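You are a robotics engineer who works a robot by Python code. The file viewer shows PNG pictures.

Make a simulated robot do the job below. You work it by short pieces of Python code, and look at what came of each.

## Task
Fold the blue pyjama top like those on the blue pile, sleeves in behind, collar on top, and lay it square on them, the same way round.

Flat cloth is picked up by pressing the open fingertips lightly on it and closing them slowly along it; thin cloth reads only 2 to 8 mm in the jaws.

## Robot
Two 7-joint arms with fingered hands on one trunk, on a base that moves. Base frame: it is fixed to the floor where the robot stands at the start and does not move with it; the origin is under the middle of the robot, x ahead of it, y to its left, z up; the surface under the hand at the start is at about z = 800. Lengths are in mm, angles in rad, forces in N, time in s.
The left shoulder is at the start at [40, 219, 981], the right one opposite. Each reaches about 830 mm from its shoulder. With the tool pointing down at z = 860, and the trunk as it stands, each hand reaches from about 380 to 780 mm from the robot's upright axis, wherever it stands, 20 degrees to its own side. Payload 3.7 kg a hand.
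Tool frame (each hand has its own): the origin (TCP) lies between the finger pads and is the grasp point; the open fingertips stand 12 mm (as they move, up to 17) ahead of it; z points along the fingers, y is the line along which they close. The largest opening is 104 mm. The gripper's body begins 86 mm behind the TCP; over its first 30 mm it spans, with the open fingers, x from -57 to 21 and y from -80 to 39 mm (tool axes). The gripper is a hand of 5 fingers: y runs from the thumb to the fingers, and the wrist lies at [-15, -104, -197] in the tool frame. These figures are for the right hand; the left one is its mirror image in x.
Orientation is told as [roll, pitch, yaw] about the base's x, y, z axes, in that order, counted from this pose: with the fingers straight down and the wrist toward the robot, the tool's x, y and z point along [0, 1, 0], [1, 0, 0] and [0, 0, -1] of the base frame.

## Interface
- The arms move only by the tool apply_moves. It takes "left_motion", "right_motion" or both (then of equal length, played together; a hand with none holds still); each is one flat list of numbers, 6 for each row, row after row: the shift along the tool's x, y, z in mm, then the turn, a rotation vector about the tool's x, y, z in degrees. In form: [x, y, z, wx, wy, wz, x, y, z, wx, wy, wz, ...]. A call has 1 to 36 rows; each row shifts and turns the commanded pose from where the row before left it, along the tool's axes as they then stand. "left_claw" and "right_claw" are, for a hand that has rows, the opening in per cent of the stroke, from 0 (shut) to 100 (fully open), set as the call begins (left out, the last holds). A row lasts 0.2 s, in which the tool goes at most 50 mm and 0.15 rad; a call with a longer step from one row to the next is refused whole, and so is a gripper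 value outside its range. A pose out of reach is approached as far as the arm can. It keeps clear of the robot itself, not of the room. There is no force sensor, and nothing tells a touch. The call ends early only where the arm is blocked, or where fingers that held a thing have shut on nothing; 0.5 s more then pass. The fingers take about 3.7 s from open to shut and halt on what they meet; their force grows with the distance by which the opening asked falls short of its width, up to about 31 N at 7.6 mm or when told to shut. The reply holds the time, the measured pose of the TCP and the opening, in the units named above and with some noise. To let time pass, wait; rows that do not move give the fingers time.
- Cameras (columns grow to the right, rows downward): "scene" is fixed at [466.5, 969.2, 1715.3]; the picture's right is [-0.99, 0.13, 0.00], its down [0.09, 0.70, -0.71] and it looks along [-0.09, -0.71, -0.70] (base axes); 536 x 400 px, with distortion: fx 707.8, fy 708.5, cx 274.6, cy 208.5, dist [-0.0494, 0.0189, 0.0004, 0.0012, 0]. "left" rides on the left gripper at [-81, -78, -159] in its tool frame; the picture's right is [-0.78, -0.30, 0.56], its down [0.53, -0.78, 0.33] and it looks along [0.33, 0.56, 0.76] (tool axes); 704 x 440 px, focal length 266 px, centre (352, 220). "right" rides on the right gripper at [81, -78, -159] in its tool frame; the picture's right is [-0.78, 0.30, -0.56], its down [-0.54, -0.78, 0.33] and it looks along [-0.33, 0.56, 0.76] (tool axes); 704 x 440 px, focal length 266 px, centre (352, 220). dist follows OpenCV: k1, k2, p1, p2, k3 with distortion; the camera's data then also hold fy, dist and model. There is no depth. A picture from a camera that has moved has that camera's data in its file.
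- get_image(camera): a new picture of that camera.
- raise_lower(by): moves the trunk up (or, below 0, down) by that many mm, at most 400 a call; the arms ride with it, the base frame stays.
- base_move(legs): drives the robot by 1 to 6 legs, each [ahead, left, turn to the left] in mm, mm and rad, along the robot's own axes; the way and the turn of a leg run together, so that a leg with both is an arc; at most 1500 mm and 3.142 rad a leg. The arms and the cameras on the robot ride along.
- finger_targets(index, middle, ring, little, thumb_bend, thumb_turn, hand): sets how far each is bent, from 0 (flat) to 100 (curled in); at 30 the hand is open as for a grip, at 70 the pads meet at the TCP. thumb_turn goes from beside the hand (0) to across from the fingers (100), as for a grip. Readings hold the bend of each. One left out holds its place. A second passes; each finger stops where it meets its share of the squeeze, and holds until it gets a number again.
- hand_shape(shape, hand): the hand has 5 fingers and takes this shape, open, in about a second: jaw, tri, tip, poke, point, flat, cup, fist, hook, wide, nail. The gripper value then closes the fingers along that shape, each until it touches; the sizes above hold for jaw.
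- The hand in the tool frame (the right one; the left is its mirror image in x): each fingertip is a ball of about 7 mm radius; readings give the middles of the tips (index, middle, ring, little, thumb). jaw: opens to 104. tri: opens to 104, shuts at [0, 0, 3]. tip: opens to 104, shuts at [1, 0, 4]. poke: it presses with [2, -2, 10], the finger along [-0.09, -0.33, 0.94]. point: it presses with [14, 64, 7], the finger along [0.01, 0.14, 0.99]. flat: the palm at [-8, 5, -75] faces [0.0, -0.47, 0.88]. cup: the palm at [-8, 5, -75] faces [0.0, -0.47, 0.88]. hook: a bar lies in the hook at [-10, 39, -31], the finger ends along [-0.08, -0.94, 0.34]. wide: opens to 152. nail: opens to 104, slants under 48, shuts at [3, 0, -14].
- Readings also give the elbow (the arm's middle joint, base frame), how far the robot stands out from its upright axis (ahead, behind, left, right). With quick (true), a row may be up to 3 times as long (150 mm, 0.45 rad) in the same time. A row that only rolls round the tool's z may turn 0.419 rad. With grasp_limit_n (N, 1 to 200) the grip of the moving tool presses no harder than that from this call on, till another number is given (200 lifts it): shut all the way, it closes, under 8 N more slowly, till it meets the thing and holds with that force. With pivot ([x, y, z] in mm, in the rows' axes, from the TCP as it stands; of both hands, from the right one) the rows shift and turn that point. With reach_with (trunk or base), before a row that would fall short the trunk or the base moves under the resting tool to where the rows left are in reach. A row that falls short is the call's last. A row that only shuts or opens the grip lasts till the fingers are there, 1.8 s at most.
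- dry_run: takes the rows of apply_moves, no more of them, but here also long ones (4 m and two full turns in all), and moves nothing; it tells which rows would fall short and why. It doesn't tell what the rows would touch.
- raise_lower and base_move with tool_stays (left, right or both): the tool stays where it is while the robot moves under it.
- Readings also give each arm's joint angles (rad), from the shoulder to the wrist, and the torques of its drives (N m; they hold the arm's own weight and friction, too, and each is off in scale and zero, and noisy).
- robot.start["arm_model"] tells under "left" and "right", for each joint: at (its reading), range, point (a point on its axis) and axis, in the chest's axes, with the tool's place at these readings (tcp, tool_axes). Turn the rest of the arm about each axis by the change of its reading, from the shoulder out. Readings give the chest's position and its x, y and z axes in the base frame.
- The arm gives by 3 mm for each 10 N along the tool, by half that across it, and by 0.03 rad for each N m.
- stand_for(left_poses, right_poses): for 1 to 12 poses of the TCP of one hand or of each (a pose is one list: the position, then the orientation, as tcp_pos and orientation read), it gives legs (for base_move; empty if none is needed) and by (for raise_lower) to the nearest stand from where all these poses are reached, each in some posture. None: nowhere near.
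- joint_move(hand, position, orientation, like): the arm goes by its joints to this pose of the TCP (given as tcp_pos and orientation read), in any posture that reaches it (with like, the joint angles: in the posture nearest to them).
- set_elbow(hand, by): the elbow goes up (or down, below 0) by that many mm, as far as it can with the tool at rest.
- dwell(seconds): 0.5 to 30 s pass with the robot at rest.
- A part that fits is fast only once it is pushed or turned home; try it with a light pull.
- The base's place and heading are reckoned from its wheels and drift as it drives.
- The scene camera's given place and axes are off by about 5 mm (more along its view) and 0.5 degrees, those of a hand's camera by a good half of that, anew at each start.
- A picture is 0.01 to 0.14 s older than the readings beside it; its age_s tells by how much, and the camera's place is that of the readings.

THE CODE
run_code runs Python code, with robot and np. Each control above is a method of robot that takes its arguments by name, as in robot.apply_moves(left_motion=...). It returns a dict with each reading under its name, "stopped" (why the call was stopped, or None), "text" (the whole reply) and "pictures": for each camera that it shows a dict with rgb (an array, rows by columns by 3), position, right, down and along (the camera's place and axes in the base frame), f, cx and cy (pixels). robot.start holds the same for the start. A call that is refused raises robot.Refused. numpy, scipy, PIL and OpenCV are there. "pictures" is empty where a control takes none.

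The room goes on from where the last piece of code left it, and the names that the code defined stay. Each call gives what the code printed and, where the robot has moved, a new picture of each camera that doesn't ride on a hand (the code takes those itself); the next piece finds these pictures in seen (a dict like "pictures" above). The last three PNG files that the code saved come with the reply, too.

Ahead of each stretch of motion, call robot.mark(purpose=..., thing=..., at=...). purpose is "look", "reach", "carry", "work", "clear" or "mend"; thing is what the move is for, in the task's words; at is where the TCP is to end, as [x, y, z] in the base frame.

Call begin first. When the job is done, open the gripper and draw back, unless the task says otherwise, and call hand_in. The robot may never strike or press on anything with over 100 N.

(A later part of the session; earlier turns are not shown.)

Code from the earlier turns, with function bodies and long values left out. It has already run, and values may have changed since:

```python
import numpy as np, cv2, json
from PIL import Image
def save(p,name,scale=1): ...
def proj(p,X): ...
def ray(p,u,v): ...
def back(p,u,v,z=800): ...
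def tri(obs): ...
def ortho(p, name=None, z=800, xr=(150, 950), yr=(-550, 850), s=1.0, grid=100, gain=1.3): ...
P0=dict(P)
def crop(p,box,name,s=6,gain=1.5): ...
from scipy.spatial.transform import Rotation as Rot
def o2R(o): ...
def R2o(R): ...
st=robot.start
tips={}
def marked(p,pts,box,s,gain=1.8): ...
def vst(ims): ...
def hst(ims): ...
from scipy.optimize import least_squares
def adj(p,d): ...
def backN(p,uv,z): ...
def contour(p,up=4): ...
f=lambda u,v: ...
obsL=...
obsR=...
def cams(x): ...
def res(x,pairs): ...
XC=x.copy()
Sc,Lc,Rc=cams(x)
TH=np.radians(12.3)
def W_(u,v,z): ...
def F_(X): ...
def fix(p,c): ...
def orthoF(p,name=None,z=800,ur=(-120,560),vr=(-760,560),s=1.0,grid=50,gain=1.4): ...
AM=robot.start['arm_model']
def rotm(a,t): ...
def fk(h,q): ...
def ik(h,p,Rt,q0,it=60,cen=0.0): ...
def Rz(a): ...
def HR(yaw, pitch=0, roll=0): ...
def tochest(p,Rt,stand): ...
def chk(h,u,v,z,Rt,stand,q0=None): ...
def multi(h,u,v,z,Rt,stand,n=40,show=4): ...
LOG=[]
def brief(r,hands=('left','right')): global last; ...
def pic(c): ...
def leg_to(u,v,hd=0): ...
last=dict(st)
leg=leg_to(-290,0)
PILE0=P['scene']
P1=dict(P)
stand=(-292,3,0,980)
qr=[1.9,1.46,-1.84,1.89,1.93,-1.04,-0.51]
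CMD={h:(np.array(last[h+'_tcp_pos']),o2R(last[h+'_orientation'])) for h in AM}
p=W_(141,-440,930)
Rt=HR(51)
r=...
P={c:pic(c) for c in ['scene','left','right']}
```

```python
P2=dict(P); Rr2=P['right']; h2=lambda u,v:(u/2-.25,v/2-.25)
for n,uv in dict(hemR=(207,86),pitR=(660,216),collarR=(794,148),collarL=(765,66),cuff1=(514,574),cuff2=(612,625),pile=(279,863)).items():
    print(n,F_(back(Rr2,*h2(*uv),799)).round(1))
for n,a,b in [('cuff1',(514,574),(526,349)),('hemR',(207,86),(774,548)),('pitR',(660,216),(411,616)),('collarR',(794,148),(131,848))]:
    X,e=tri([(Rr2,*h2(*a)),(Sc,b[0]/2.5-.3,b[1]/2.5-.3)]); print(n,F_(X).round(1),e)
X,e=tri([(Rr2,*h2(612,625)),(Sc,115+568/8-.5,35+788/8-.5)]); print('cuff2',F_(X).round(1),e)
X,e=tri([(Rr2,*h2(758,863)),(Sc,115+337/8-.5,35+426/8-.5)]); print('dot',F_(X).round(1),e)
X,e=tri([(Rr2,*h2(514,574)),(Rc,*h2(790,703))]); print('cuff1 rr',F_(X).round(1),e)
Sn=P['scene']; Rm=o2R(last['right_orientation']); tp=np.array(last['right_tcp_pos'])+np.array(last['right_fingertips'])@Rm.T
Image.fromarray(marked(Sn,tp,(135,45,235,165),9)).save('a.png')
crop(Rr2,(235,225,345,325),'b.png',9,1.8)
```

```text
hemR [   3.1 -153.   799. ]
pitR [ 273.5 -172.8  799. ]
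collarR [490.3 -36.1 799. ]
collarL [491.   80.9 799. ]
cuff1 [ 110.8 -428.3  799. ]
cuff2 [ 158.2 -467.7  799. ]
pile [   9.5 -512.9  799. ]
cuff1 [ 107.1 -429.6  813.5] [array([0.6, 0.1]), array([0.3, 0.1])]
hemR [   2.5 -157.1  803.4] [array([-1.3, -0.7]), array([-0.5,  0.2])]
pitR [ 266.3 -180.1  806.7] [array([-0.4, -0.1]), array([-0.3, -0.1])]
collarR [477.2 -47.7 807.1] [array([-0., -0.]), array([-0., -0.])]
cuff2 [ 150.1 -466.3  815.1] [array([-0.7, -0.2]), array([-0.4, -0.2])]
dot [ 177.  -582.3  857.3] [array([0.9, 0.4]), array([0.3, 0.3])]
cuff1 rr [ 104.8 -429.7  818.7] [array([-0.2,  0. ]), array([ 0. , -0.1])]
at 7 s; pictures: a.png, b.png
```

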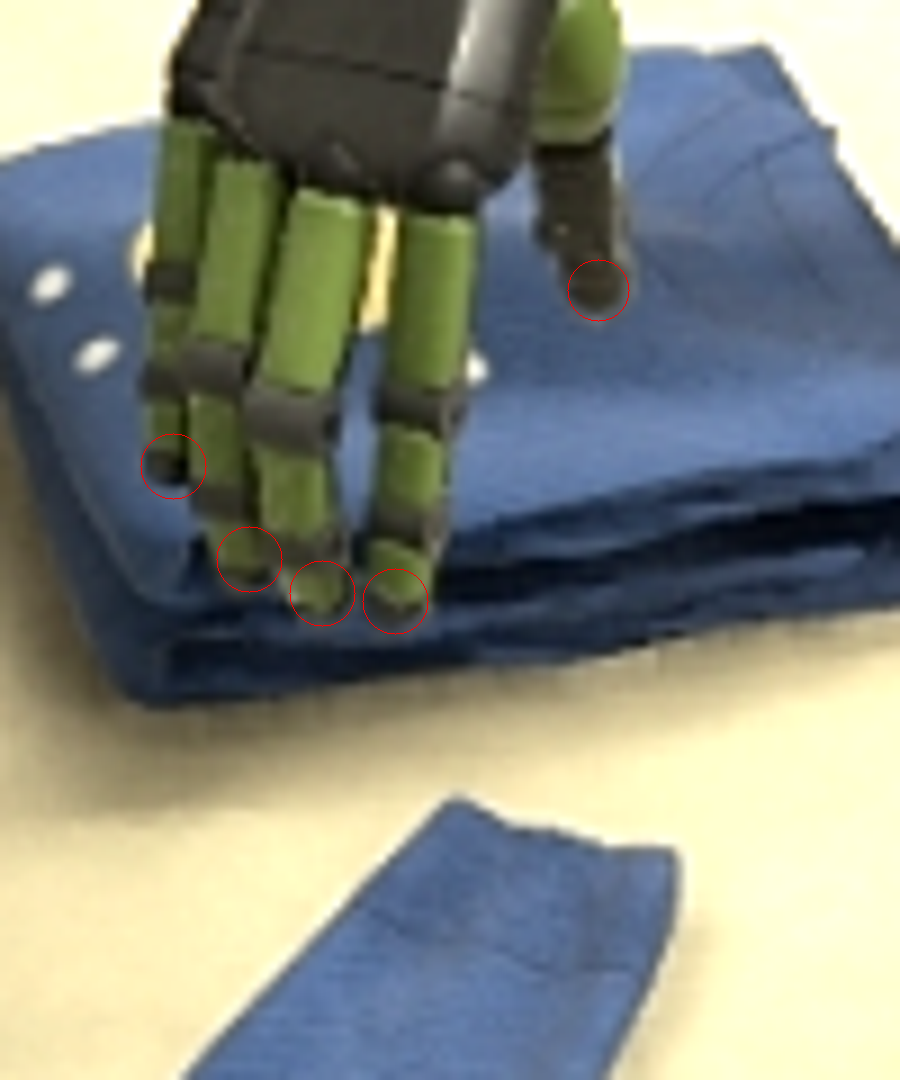

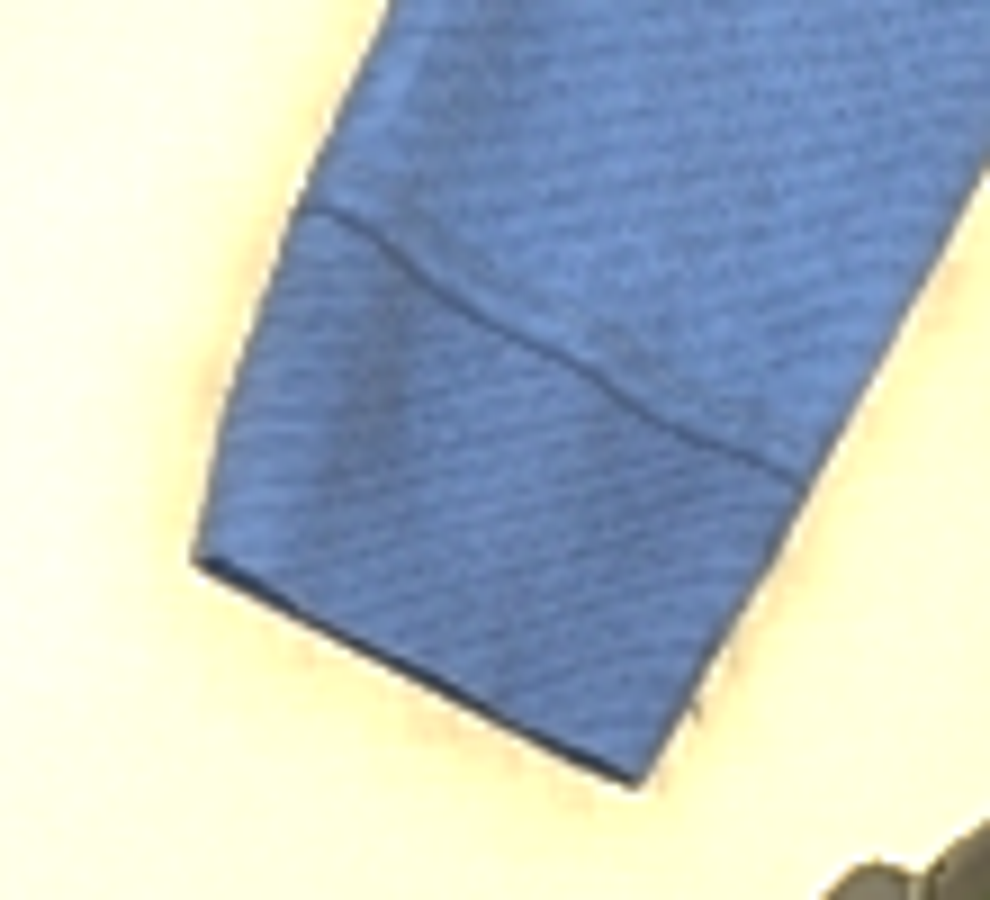

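```python
def unfix(p,c):
    d={'scene':XC[:6],'left':XC[6:12],'right':XC[12:18]}[c]; q=dict(p)
    M=np.stack([p['right'],p['down'],p['along']],1)@Rot.from_rotvec(d[3:6]).as_matrix().T
    q['position']=p['position']-M@d[:3]; q['right'],q['down'],q['along']=M.T; return q
views={'S':(P0['scene'],'scene'),'L0':(P0['left'],'left'),'R0':(P0['right'],'right'),'L1':(unfix(P1['left'],'left'),'left'),'R1':(unfix(P1['right'],'right'),'right'),'R2':(unfix(P2['right'],'right'),'right')}
imgs={k:v[0]['rgb'] for k,v in views.items()}; imgs['S']=P2['scene']['rgb']
guess=dict(collarR=W_(478,-52,803),collarL=W_(478,58,803),pitR=W_(266,-185,803),pitL=W_(266,188,803),hemR=W_(0,-160,803),hemL=W_(0,163,803),cuffR1=W_(106,-430,814),cuffR2=W_(150,-467,814),cuffL1=W_(101,441,806),cuffL2=W_(148,481,806))
rows=[];BOX={}
for k,(p,c) in views.items():
    row=[]
    for n,X in guess.items():
        uv=proj(fix(p,c),X); im=imgs[k]; t=np.zeros((144,144,3),np.uint8)
        if np.all(np.isfinite(uv)) and 0<uv[0]<im.shape[1] and 0<uv[1]<im.shape[0]:
            x0,y0=int(uv[0])-12,int(uv[1])-12; BOX[k,n]=(x0,y0)
            t=np.array(Image.fromarray(np.clip(im*1.6,0,255).astype(np.uint8)).crop((x0,y0,x0+24,y0+24)).resize((144,144),Image.BICUBIC))
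            cv2.putText(t,k+' '+n,(2,12),0,.4,(255,0,0),1)
        t[-1]=255;t[:,-1]=255; row.append(t)
    rows.append(np.hstack(row))
Image.fromarray(np.vstack(rows)).save('a.png')
```

```text
at 7 s; pictures: a.png
```

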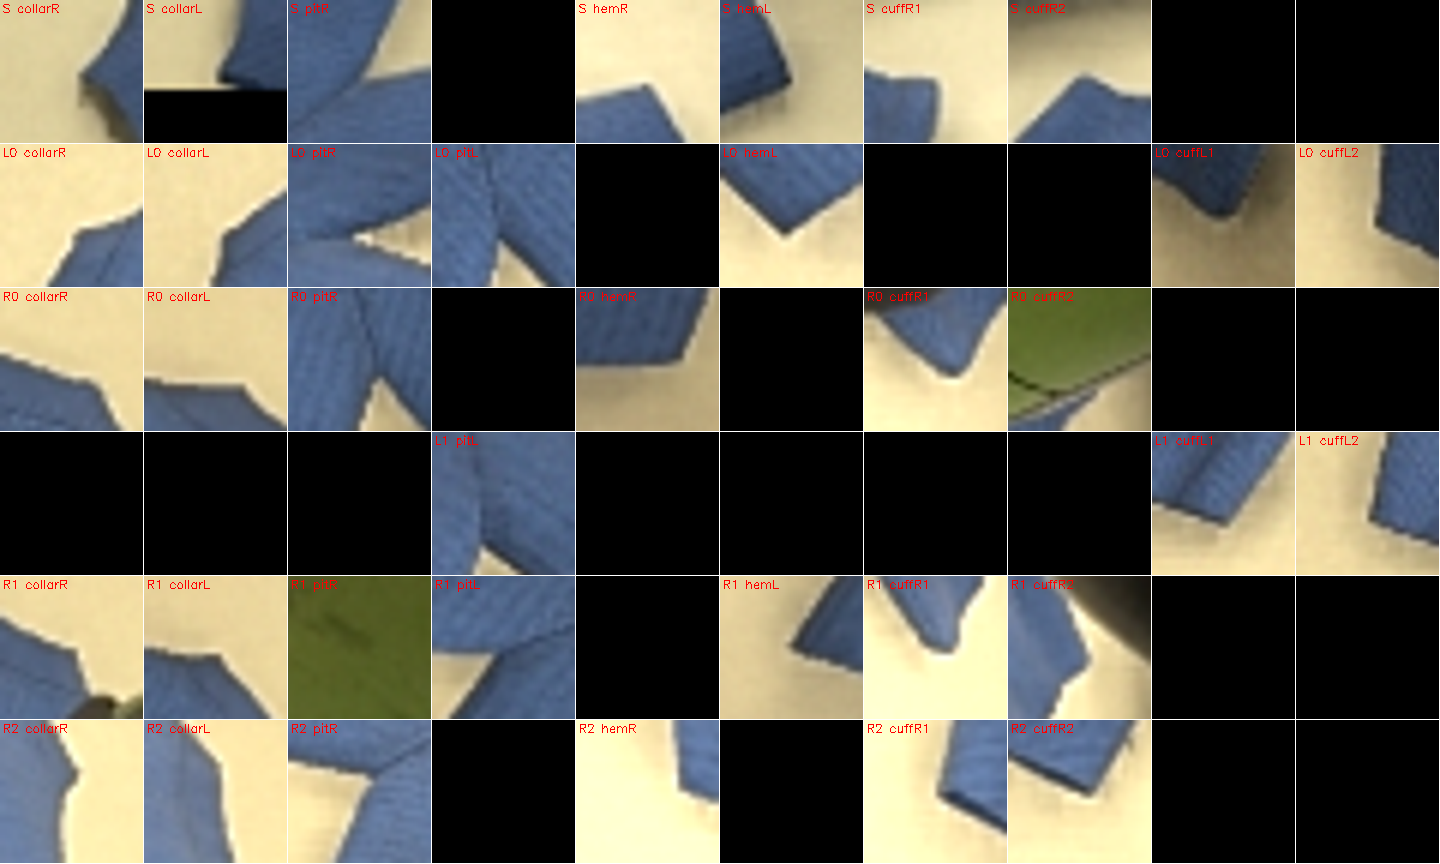

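```python
rd={'S':dict(collarR=(79,76),collarL=(217,78),pitR=(361,80),hemR=(650,85),hemL=(792,82),cuffR1=(940,80),cuffR2=(1085,74)),
'L0':dict(collarR=(78,232),collarL=(223,236),pitR=(350,235),pitL=(498,237),hemL=(786,237),cuffL1=(1226,220),cuffL2=(1374,226)),
'R0':dict(collarR=(97,383),collarL=(245,386),pitR=(378,373),hemR=(682,361),cuffR1=(957,378)),
'L1':dict(pitL=(481,543),cuffL1=(1227,525),cuffL2=(1369,520)),
'R1':dict(collarR=(77,650),collarL=(220,655),pitL=(497,653),hemL=(791,648),cuffR1=(952,654),cuffR2=(1091,661)),
'R2':dict(collarR=(79,773),collarL=(220,764),pitR=(375,777),hemR=(680,789),cuffR1=(937,796),cuffR2=(1092,797))}
OB=[(k,n,np.array(BOX[k,n])+np.array([a%144,b%144])/6-.5) for k in rd for n,(a,b) in rd[k].items()]
def edge(k,a,b,n=12,w=7):
    im=cv2.GaussianBlur(imgs[k].astype(np.float32),(0,0),.7); g=im[...,0]-im[...,2]+0.3*im[...,0]; a=np.array(a,float);b=np.array(b,float)
    t=(b-a)/np.linalg.norm(b-a); nn=np.array([-t[1],t[0]]); out=[]; s=np.arange(-w,w,.1)
    for f_ in np.linspace(0,1,n):
        c=a+(b-a)*f_; pr=sum(cv2.remap(g,(c[0]+o*t[0]+s*nn[0]).astype(np.float32)[None],(c[1]+o*t[1]+s*nn[1]).astype(np.float32)[None],cv2.INTER_CUBIC)[0] for o in (-2,-1,0,1,2))
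        d=np.abs(pr[10:]-pr[:-10]); out.append(c+nn*s[5+d.argmax()])
    return np.array(out)
ED=[('S','near',edge('S',(262,60),(400,275))),('S','near',edge('S',(428,315),(475,388),5)),
('L0','far',edge('L0',(310,160),(447,5))),('L0','left',edge('L0',(277,335),(306,430),8,4)),
('R0','far',edge('R0',(212,6),(440,160))),('R2','far',edge('R2',(405,6),(466,165)))]
uvs=proj(P1['left'],[W_(-105,540,799),W_(-104,340,799),W_(-90,555,799),W_(90,555,799)]); print(uvs)
ED+=[('L1','near',edge('L1',uvs[0],uvs[1],8,4)),('L1','left',edge('L1',uvs[2],uvs[3],8,4))]
for k,n,e in ED: print(k,n,F_(backN(fix(*views[k]),e,799))[:,0 if n!='left' else 1].round())
tS=[('R0',tips['right'][4],(258.5,123.5)),('R0',tips['right'][0],(185,132)),('L0',tips['left'][4],(397.6,286)),('L0',tips['left'][2],(300.5,315)),
('R2',tp[4],(135+597/9-.5,45+284/9-.5)),('R2',tp[0],(135+397/9-.5,45+590/9-.5)),('R2',tp[1],(135+320/9-.5,45+590/9-.5)),('R2',tp[2],(135+247/9-.5,45+557/9-.5))]
names=list(guess); vk=['L0','R0','L1','R1','R2']; grp={'L0':0,'L1':0,'R0':1,'R1':1,'R2':2}
def unpack(x): return dict(m={'scene':x[:6],'left':x[6:12],'right':x[12:18]},arm=x[18:36].reshape(3,6),odo=x[36:39],tab=x[39:44],jit=x[44:59].reshape(5,3),X=x[59:].reshape(-1,3))
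def xf(k,d,X):
    p=views[k][0]; a=d['arm'][grp[k]]; Ra=Rot.from_rotvec(a[3:]+d['jit'][vk.index(k)]).as_matrix(); t=p['position']+a[:3]-Ra@p['position']
    if k[1]!='0':
        Ro=rotm([0,0,1],d['odo'][2]); Ra=Ro@Ra; t=Ro@t+[d['odo'][0],d['odo'][1],0]
    return Ra,t
def cam(k,d):
    p,c=views[k]; q=adj(p,d['m'][c])
    if k!='S':
        Ra,t=xf(k,d,None); q['position']=Ra@q['position']+t
        for a in ('right','down','along'): q[a]=Ra@q[a]
    return q
def res2(x):
    d=unpack(x); cs={k:cam(k,d) for k in views}; out=[]
    for k,n,uv in OB: out.append((proj(cs[k],d['X'][names.index(n)])-uv)/(0.9 if 'cuff' in n or 'pit' in n else .5))
    z,un,uf,vl,an=d['tab']
    for k,n,e in ED:
        B=backN(cs[k],e,z); f_=F_(B); sc=np.linalg.norm(B-cs[k]['position'],axis=1)/cs[k]['f']
        out.append((f_[:,1]-an*f_[:,0]-vl if n=='left' else f_[:,0]+an*f_[:,1]-(un if n=='near' else uf))/sc/1.5)
    for k,X,uv in tS: Ra,t=xf(k,d,X); out.append((proj(cs['S'],Ra@X+t)-uv)/.8)
    for k,ob in (('L0',obsL),('R0',obsR)):
        for X,uv in ob: Ra,t=xf(k,d,X); out.append((proj(cs[k],Ra@X+t)-uv)/2)
    out.append(x[:39]/np.r_[4,4,7,[.007]*3,[2]*3,[.005]*3,[2]*3,[.005]*3,([2.2]*3+[.005]*3)*3,3,3,.004]); out.append(x[44:59]/.0015)
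    out.append([(d['X'][i,2]-z-4)/2.5 for i in range(6)])
    return np.concatenate(out)
x0=np.r_[XC[:18],np.zeros(21),799,-100,650,555,0,np.zeros(15),np.concatenate(list(guess.values()))]
sol=least_squares(res2,x0,loss='soft_l1',x_scale='jac'); d=unpack(sol.x); sd=np.sqrt(np.diag(np.linalg.inv(sol.jac.T@sol.jac)))
print(sol.cost,len(sol.fun)); print(d['m'],d['arm'],d['odo'],d['tab'],sd[39],sep='\n')
for n,X in zip(names,d['X']): print(n,F_(X).round(1))
for k in vk: Ra,t=xf(k,d,None); X={'L0':tips['left'][4],'R0':tips['right'][4],'L1':W_(14,464,1068),'R1':W_(131,62,1023),'R2':tp[4]}[k]; print(k,F_(Ra@X+t)-F_(X))
```

```text
[[448.104 410.71 ]
 [612.052 355.785]
 [433.058 401.205]
 [385.694 283.398]]
S near [-96. -96. -96. -97. -97. -97. -97. -97. -97. -98. -98. -98.]
S near [-98. -98. -97. -98. -98.]
L0 far [615. 615. 616. 616. 616. 616. 616. 616. 617. 616. 616. 616.]
L0 left [554. 554. 554. 554. 554. 554. 554. 553.]
R0 far [615. 615. 616. 616. 616. 617. 617. 618. 618. 618. 618. 620.]
R2 far [632. 632. 631. 631. 631. 631. 631. 631. 631. 631. 631. 631.]
L1 near [-106. -105. -105. -105. -104. -104. -104. -104.]
L1 left [555. 555. 556. 556. 556. 556. 557. 557.]
17.123092572420187 237
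{'scene': array([2.008, 3.46 , 4.93 , 0.012, 0.005, 0.004]), 'left': array([-0.161,  2.338,  1.053,  0.001,  0.001, -0.001]), 'right': array([ 0.011,  0.713, -1.14 , -0.001, -0.008,  0.001])}
[[ 0.466 -1.511  2.643 -0.003 -0.004 -0.004]
 [-0.435  1.615 -0.273  0.003 -0.001  0.003]
 [ 0.487 -0.406 -0.598 -0.005  0.003 -0.001]]
[-0.096 -1.102 -0.006]
[799.255 -98.943 618.137 551.973   0.002]
2.399468807569929
collarR [477.  -51.9 803.5]
collarL [477.7  58.2 803.1]
pitR [ 266.9 -184.7  802.8]
pitL [267.3 190.7 803.1]
hemR [   0.8 -160.3  802.1]
hemL [  1.3 165.  805. ]
cuffR1 [ 104.1 -434.7  809.6]
cuffR2 [ 148.  -472.3  810.8]
cuffL1 [103.3 438.1 809.5]
cuffL2 [149.2 476.7 810.4]
L0 [ 1.006 -2.38   2.463]
R0 [ 0.571  2.189 -0.534]
L1 [ 4.711 -5.331  2.696]
R1 [ 1.386 -1.296 -0.472]
R2 [-2.607 -4.687 -0.749]
at 7 s; pictures: none, as the robot has not moved
```

```python
XC[:18]=sol.x[:18]; Sc=fix(P0['scene'],'scene')
from scipy.spatial.transform import Slerp
from scipy.interpolate import PchipInterpolator, CubicSpline
def path(h,wps,n=None,v=30,ease=True,start=None):
    """wps: (u,v,z,R) in the top's frame. Smooth poses, one a row."""
    p0,Rr0=start or CMD[h]; Ps=np.array([p0]+[W_(*w[:3]) for w in wps]); Rs=Rot.from_matrix([Rr0]+[w[3] for w in wps])
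    dl=np.maximum(np.linalg.norm(np.diff(Ps,axis=0),axis=1),(Rs[:-1].inv()*Rs[1:]).magnitude()*330)+1e-3
    s=np.r_[0,np.cumsum(dl)]; f=PchipInterpolator(s,Ps); sl=Slerp(s,Rs)
    if n is None: n=max(1,int(np.ceil(s[-1]/v)))
    t=np.arange(1,n+1)/n
    if ease: t=t-0.5*np.sin(2*np.pi*t)/(2*np.pi)
    t=np.clip(t*s[-1],0,s[-1]); return list(zip(f(t),sl(t).as_matrix()))
def rows(h,poses):
    p,Rr=CMD[h]; out=[]
    for q,Rq in poses:
        out+=list(Rr.T@(q-p))+list(np.degrees(Rot.from_matrix(Rr.T@Rq).as_rotvec())); p,Rr=q,Rq
    return [float(a) for a in out]
def go(left=None,right=None,lc=None,rc=None,dry=False,quiet=False,**kw):
    ps={h:p for h,p in (('left',left),('right',right)) if p}
    n=max(len(p) for p in ps.values())
    for h in ps: ps[h]=ps[h]+[ps[h][-1]]*(n-len(ps[h])); kw[h+'_motion']=rows(h,ps[h])
    if dry:
        mx={h:(np.linalg.norm(np.reshape(kw[h+'_motion'],(-1,6))[:,:3],axis=1).max().round(1),np.radians(np.linalg.norm(np.reshape(kw[h+'_motion'],(-1,6))[:,3:],axis=1).max()).round(3)) for h in ps}
        print(n,mx,robot.dry_run(**kw)['text'][:600]); return
    if lc is not None: kw['left_claw']=lc
    if rc is not None: kw['right_claw']=rc
    r=robot.apply_moves(**kw)
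    for h in ps: CMD[h]=ps[h][-1]
    brief(r,list(ps))
    for h in ps: print('   off cmd',(F_(np.array(r[h+'_tcp_pos']))-F_(CMD[h][0])).round(1),'tau',r[h+'_joint torques'],'\n   tips',r[h+'_fingertips'],r[h+'_bend'])
    if r['stopped']: print(r['text'][:500])
    return r
def hold(h,n): return [CMD[h]]*n
r=go(right=path('right',[(140,-427,828,HR(51))],n=9),rc=48)
Pr=pic('right'); crop(Pr,(200,160,480,400),'a.png',4,1.5)
```

```text
t 9.7 stopped None
  right uvz [ 139.1 -426.9  827. ] rpy [-0.3  0.1 50.9] w 49.3 q [ 1.36  1.49 -1.2   1.61  2.01 -1.27 -0.81] elbow [-204. -530.  978.]
   off cmd [-0.9  0.1 -1. ] tau [7.76, 3.78, 6.64, 1.04, 0.82, 0.27, -0.1] 
   tips [[5.8, 31.5, 3.7], [-11.5, 32.0, 3.8], [-27.0, 33.2, -0.5], [-43.8, 34.7, -11.7], [0.7, -32.2, 3.4]] [51.0, 50.0, 50.0, 51.0, 50.0, 100.0]
at 10 s; pictures: scene, a.png
```

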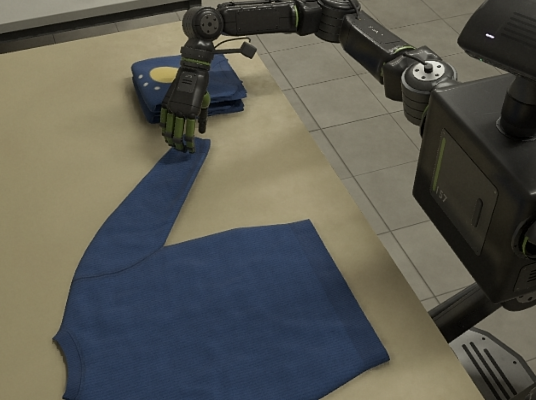

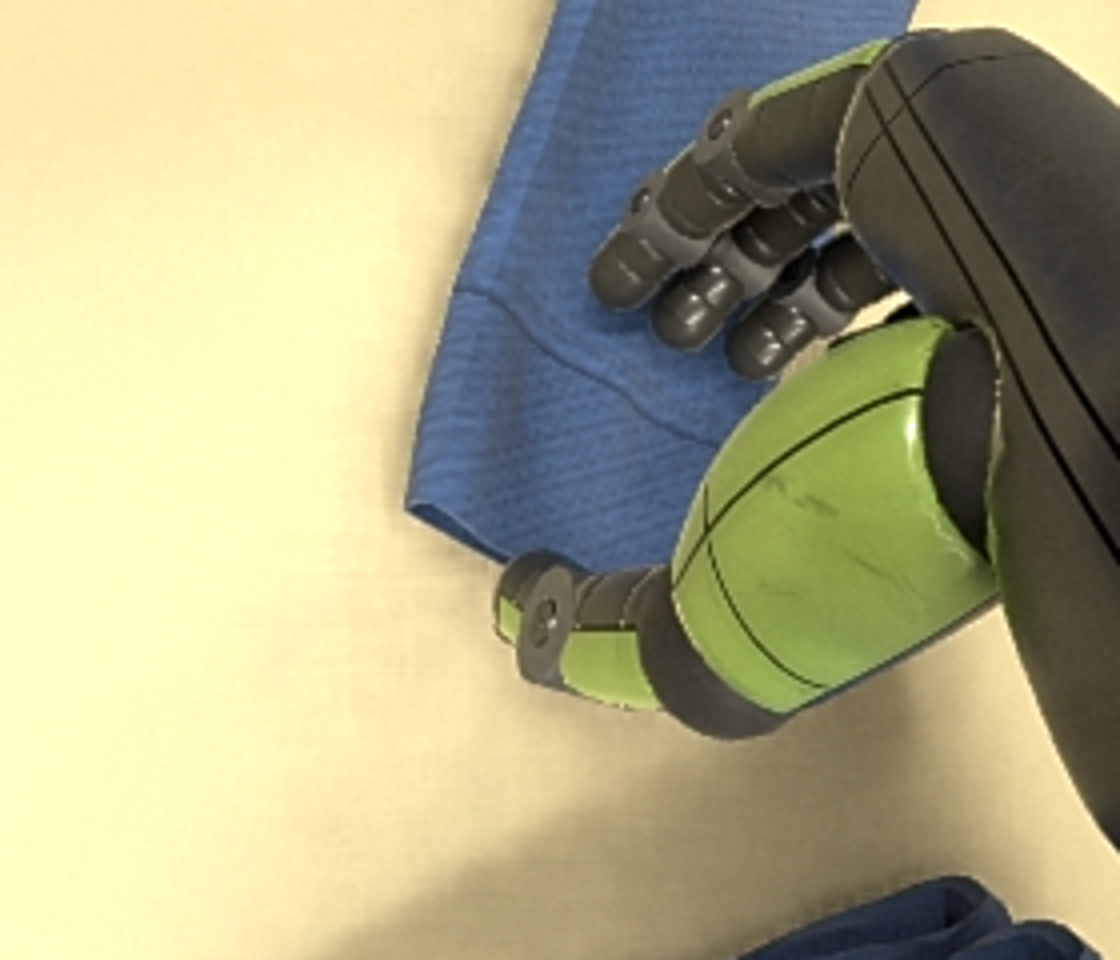

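```python
r=go(right=path('right',[(140,-428,812,HR(51))],n=3))
Pr=pic('right'); crop(Pr,(260,200,420,360),'a.png',6,1.5)
```

```text
t 10.8 stopped None
  right uvz [ 139.4 -427.7  813.9] rpy [-0.2 -0.1 50.9] w 49.3 q [ 1.33  1.49 -1.21  1.61  2.02 -1.23 -0.83] elbow [-205. -531.  977.]
   off cmd [-0.6  0.3  1.9] tau [6.69, 3.23, 5.42, 0.76, 0.58, -0.28, -0.08] 
   tips [[5.8, 31.5, 3.7], [-11.5, 32.0, 3.8], [-27.0, 33.2, -0.5], [-43.8, 34.7, -11.7], [0.7, -32.2, 3.4]] [51.0, 51.0, 50.0, 51.0, 50.0, 100.0]
at 11 s; pictures: scene, a.png
```

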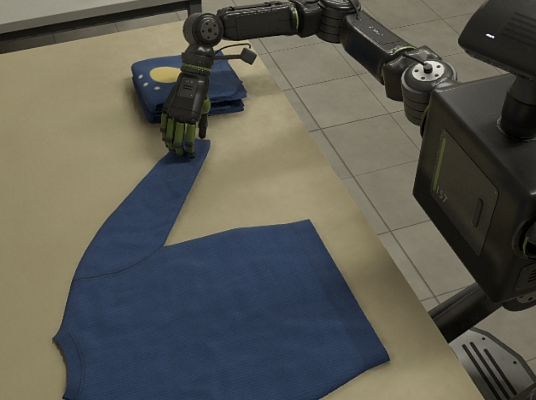

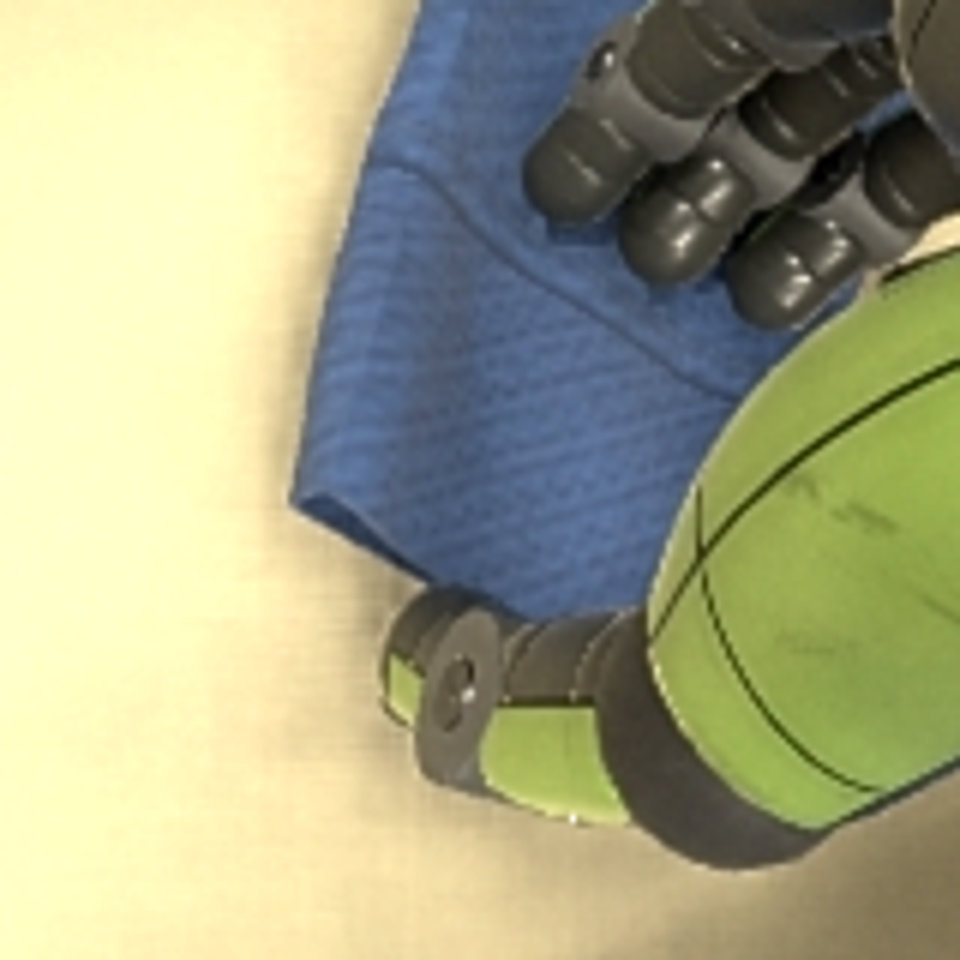

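```python
r=go(right=path('right',[(140,-428,811.3,HR(51))],n=2)+[(W_(140,-428,811.3),HR(51))]*8,rc=0)
Pr=pic('right'); crop(Pr,(260,200,420,360),'a.png',6,1.5); crop(pic('scene'),(140,100,240,200),'b.png',8,1.6)
```

```text
t 15.1 stopped None
  right uvz [ 139.4 -428.   814. ] rpy [-0.2 -0.2 50.9] w 0.0 q [ 1.32  1.49 -1.21  1.6   2.02 -1.23 -0.84] elbow [-206. -531.  977.]
   off cmd [-0.6 -0.   2.7] tau [5.63, 3.21, 4.64, 1.08, 0.4, -0.15, -0.12] 
   tips [[5.6, 4.5, 4.5], [-11.4, 4.6, 4.2], [-26.8, 0.0, 1.9], [-43.1, 1.6, -12.1], [-1.4, -7.1, 3.9]] [68.0, 71.0, 72.0, 72.0, 70.0, 100.0]
at 15 s; pictures: scene, a.png, b.png
```

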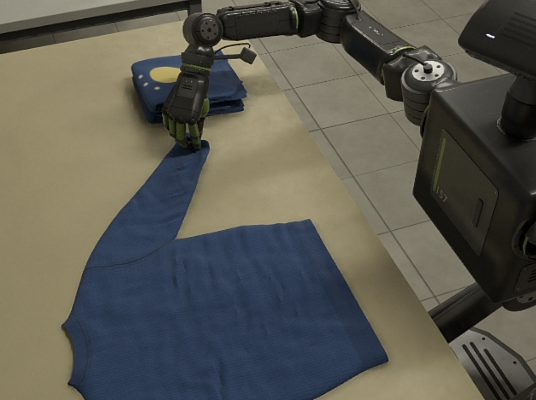

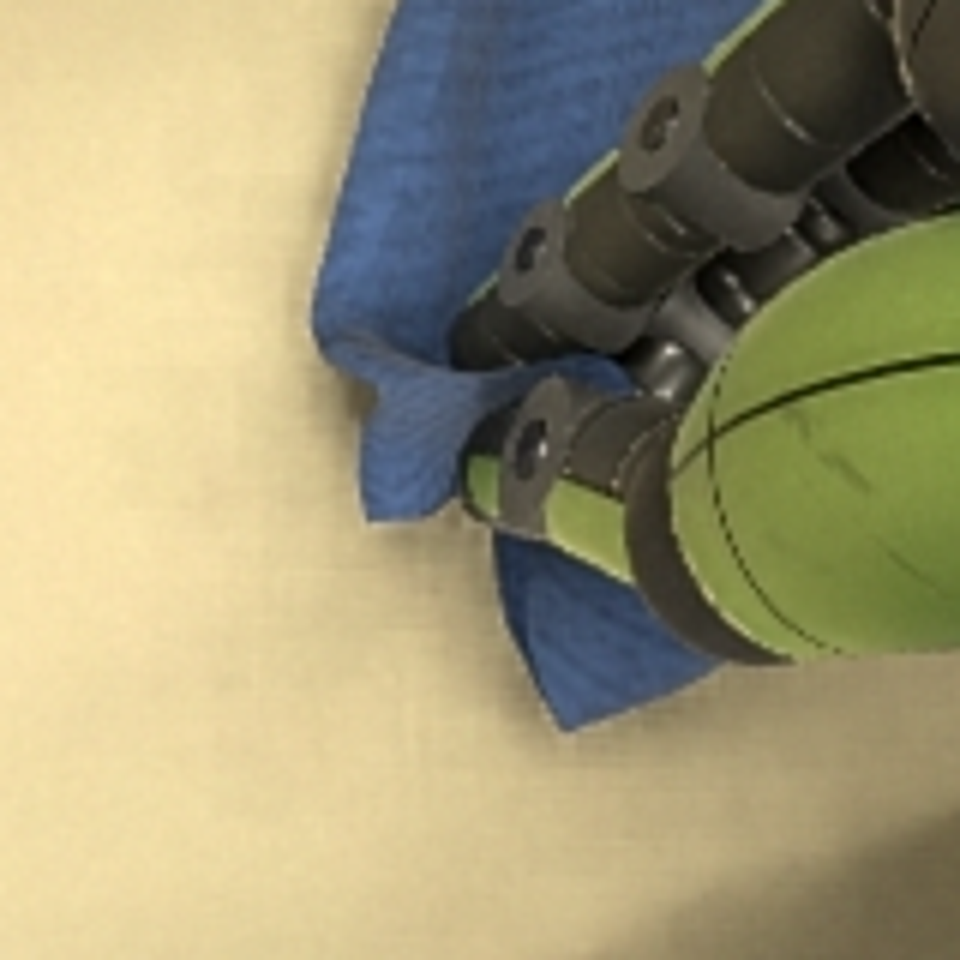

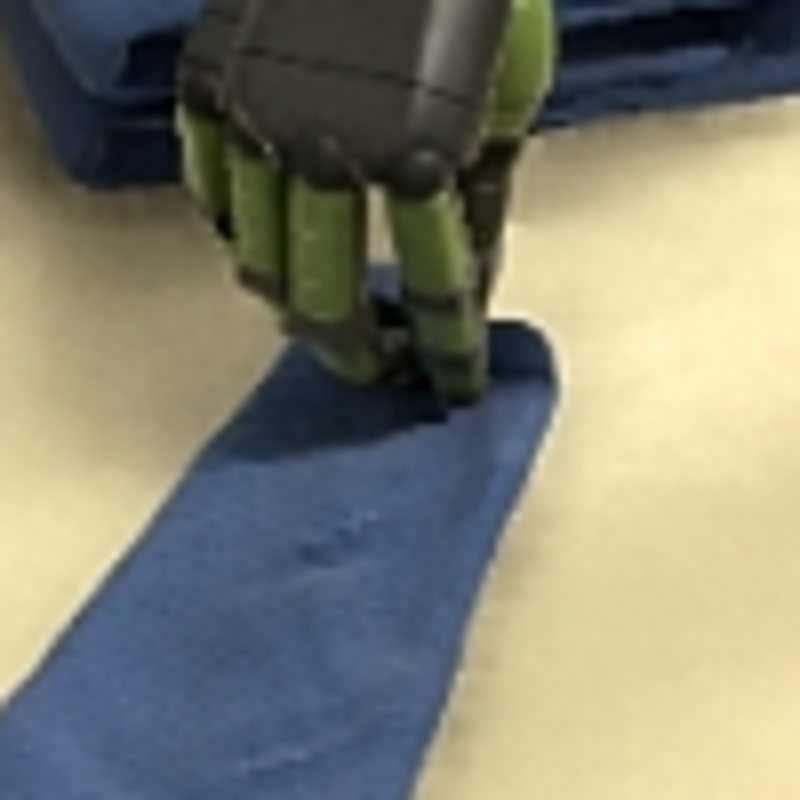

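```python
def look(name='a.png',cs=('scene','left','right'),z=803,ur=(-60,520),vr=(-520,520),s=1.3,sep=True):
    global P
    P={c:pic(c) for c in ['scene','left','right']}
    for c,n in zip(cs,['a.png','b.png','c.png']): orthoF(P[c],n,z=z,ur=ur,vr=vr,s=s,gain=1.6)
look(cs=('scene','left'))
```

```text
at 15 s; pictures: a.png, b.png
```

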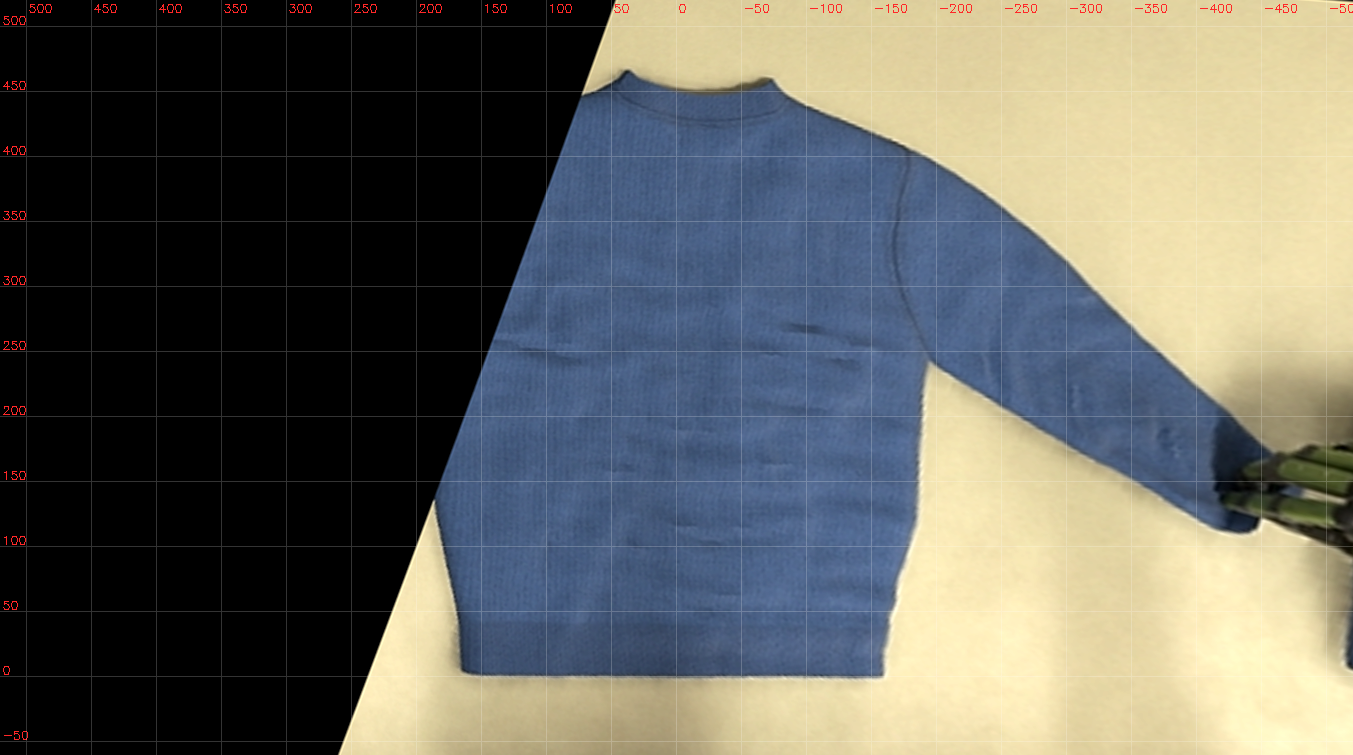

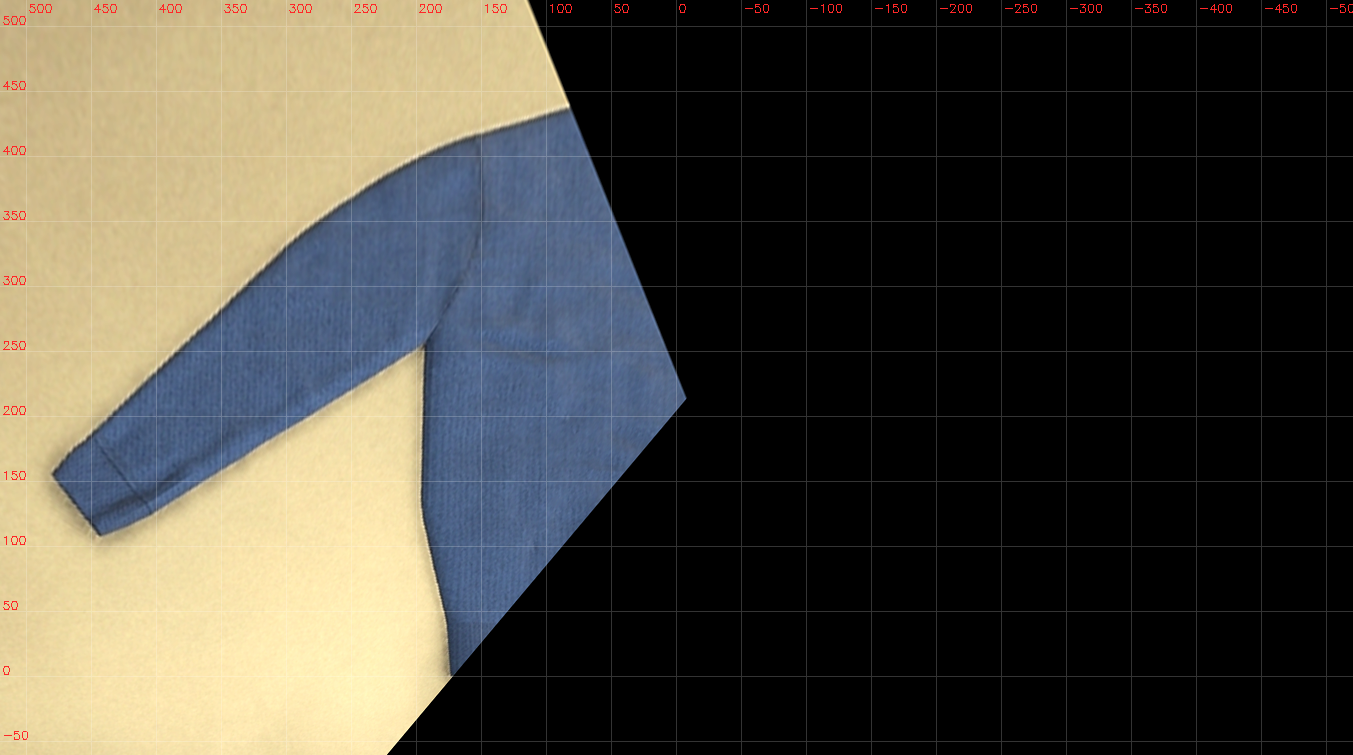

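```python
wp1=[(138,-410,870,HR(56)),(132,-330,950,HR(72,4)),(126,-205,975,HR(95,12))]
wp2=[(117,-85,925,HR(120,25)),(110,8,835,HR(135,32))]
for w in wp1+wp2: print(chk('right',*w,stand,last['right_joint angles']))
robot.mark(purpose='work',thing='right sleeve of the blue pyjama top, folded in over the back',at=W_(110,8,835).tolist())
ps=path('right',wp1,v=24); go(right=ps,dry=True)
r=go(right=ps)
P={c:pic(c) for c in ['scene','left','right']}
save(P['scene'],'a.png',2.2); save(P['right'],'b.png',1.6)
```

```text
r (138,-410,870) err 0 q [ 1.38  1.42 -1.06  1.59  2.   -1.43 -0.78] margin 0.58 j5 elbow [ 106. -532.  976.] wrist [ 384. -508. 1067.]
r (132,-330,950) err 0 q [ 1.75  1.2  -1.23  1.59  2.07 -1.66 -0.71] margin 0.35 j5 elbow [ 170. -510. 1010.] wrist [ 410. -424. 1154.]
r (126,-205,975) err 0 q [ 1.92  0.86 -1.38  1.61  2.16 -1.7  -0.74] margin 0.31 j5 elbow [ 247. -449. 1060.] wrist [ 438. -268. 1190.]
r (117,-85,925) err 0 q [ 1.94  0.48 -1.51  1.66  2.08 -1.63 -0.86] margin 0.38 j5 elbow [ 310. -352. 1084.] wrist [ 428.  -90. 1148.]
r (110,8,835) err 0 q [ 1.8   0.19 -1.6   1.64  1.87 -1.52 -0.91] margin 0.49 j5 elbow [ 347. -261. 1052.] wrist [ 401.   27. 1058.]
14 {'right': (np.float64(34.3), np.float64(0.095))} every row is in reach
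right fingertips at the last pose, as now bent (base frame): [[400.0, 55.0, 969.0], [418.0, 59.0, 970.0], [433.0, 61.0, 974.0], [447.0, 70.0, 986.0], [410.0, 46.0, 973.0]]
t 18.4 stopped None
  right uvz [ 126.1 -204.2  974.7] rpy [ 0.2 11.8 94.8] w 0.0 q [ 1.75  0.83 -1.12  1.61  2.06 -1.81 -0.66] elbow [ -28. -437. 1029.]
   off cmd [ 0.1  0.8 -0.3] tau [12.79, -0.19, 5.73, 0.04, 0.61, 0.23, -0.1] 
   tips [[7.1, 4.5, 4.8], [-11.4, 4.6, 4.2], [-26.8, 0.0, 1.9], [-43.1, 1.6, -12.1], [-1.3, -6.1, 3.8]] [68.0, 71.0, 72.0, 72.0, 70.0, 100.0]
at 19 s; pictures: scene, a.png, b.png
```

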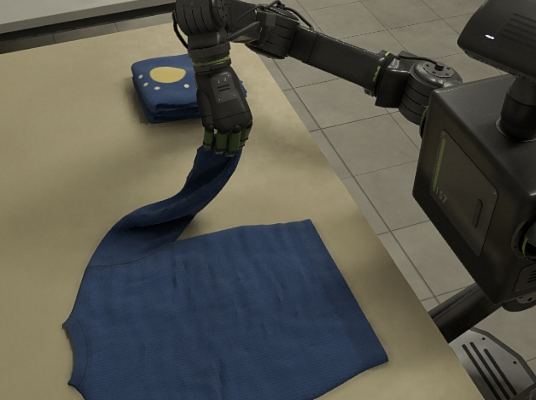

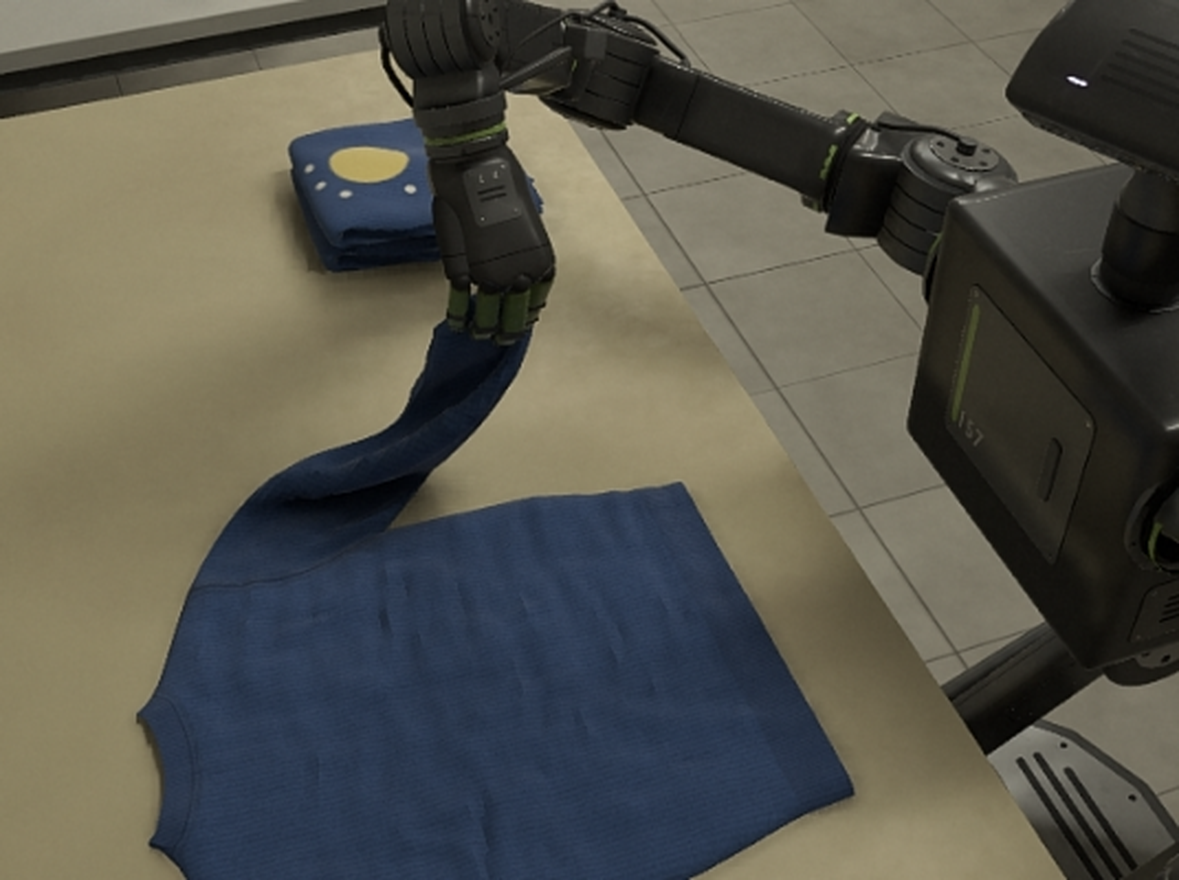

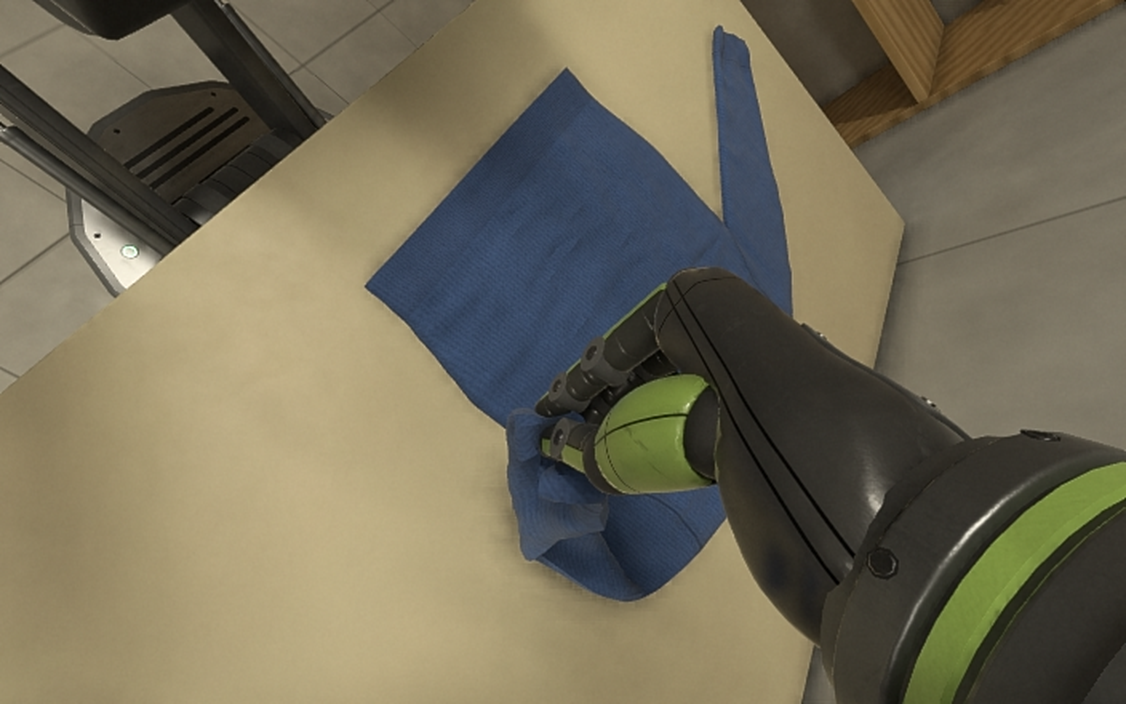

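```python
ps=path('right',[(117,-85,930,HR(120,25)),(110,8,842,HR(135,32))],v=22)
r=go(right=ps)
look(cs=('scene','left'),ur=(-60,520),vr=(-320,320),s=1.6,z=806)
save(P['right'],'c.png',1.6)
```

```text
t 22.4 stopped None
  right uvz [109.7   7.7 842.7] rpy [  0.   31.7 135. ] w 0.0 q [ 1.7   0.2  -1.44  1.66  1.78 -1.65 -0.87] elbow [  62. -260. 1022.]
   off cmd [-0.3 -0.3  0.7] tau [14.79, 1.36, 6.39, 0.25, 0.42, -0.2, -0.09] 
   tips [[6.8, 5.9, 5.0], [-11.4, 4.6, 4.2], [-26.8, 0.0, 1.9], [-43.1, 1.6, -12.1], [-1.3, -6.1, 3.8]] [67.0, 71.0, 72.0, 72.0, 70.0, 100.0]
at 22 s; pictures: scene, a.png, b.png, c.png
```

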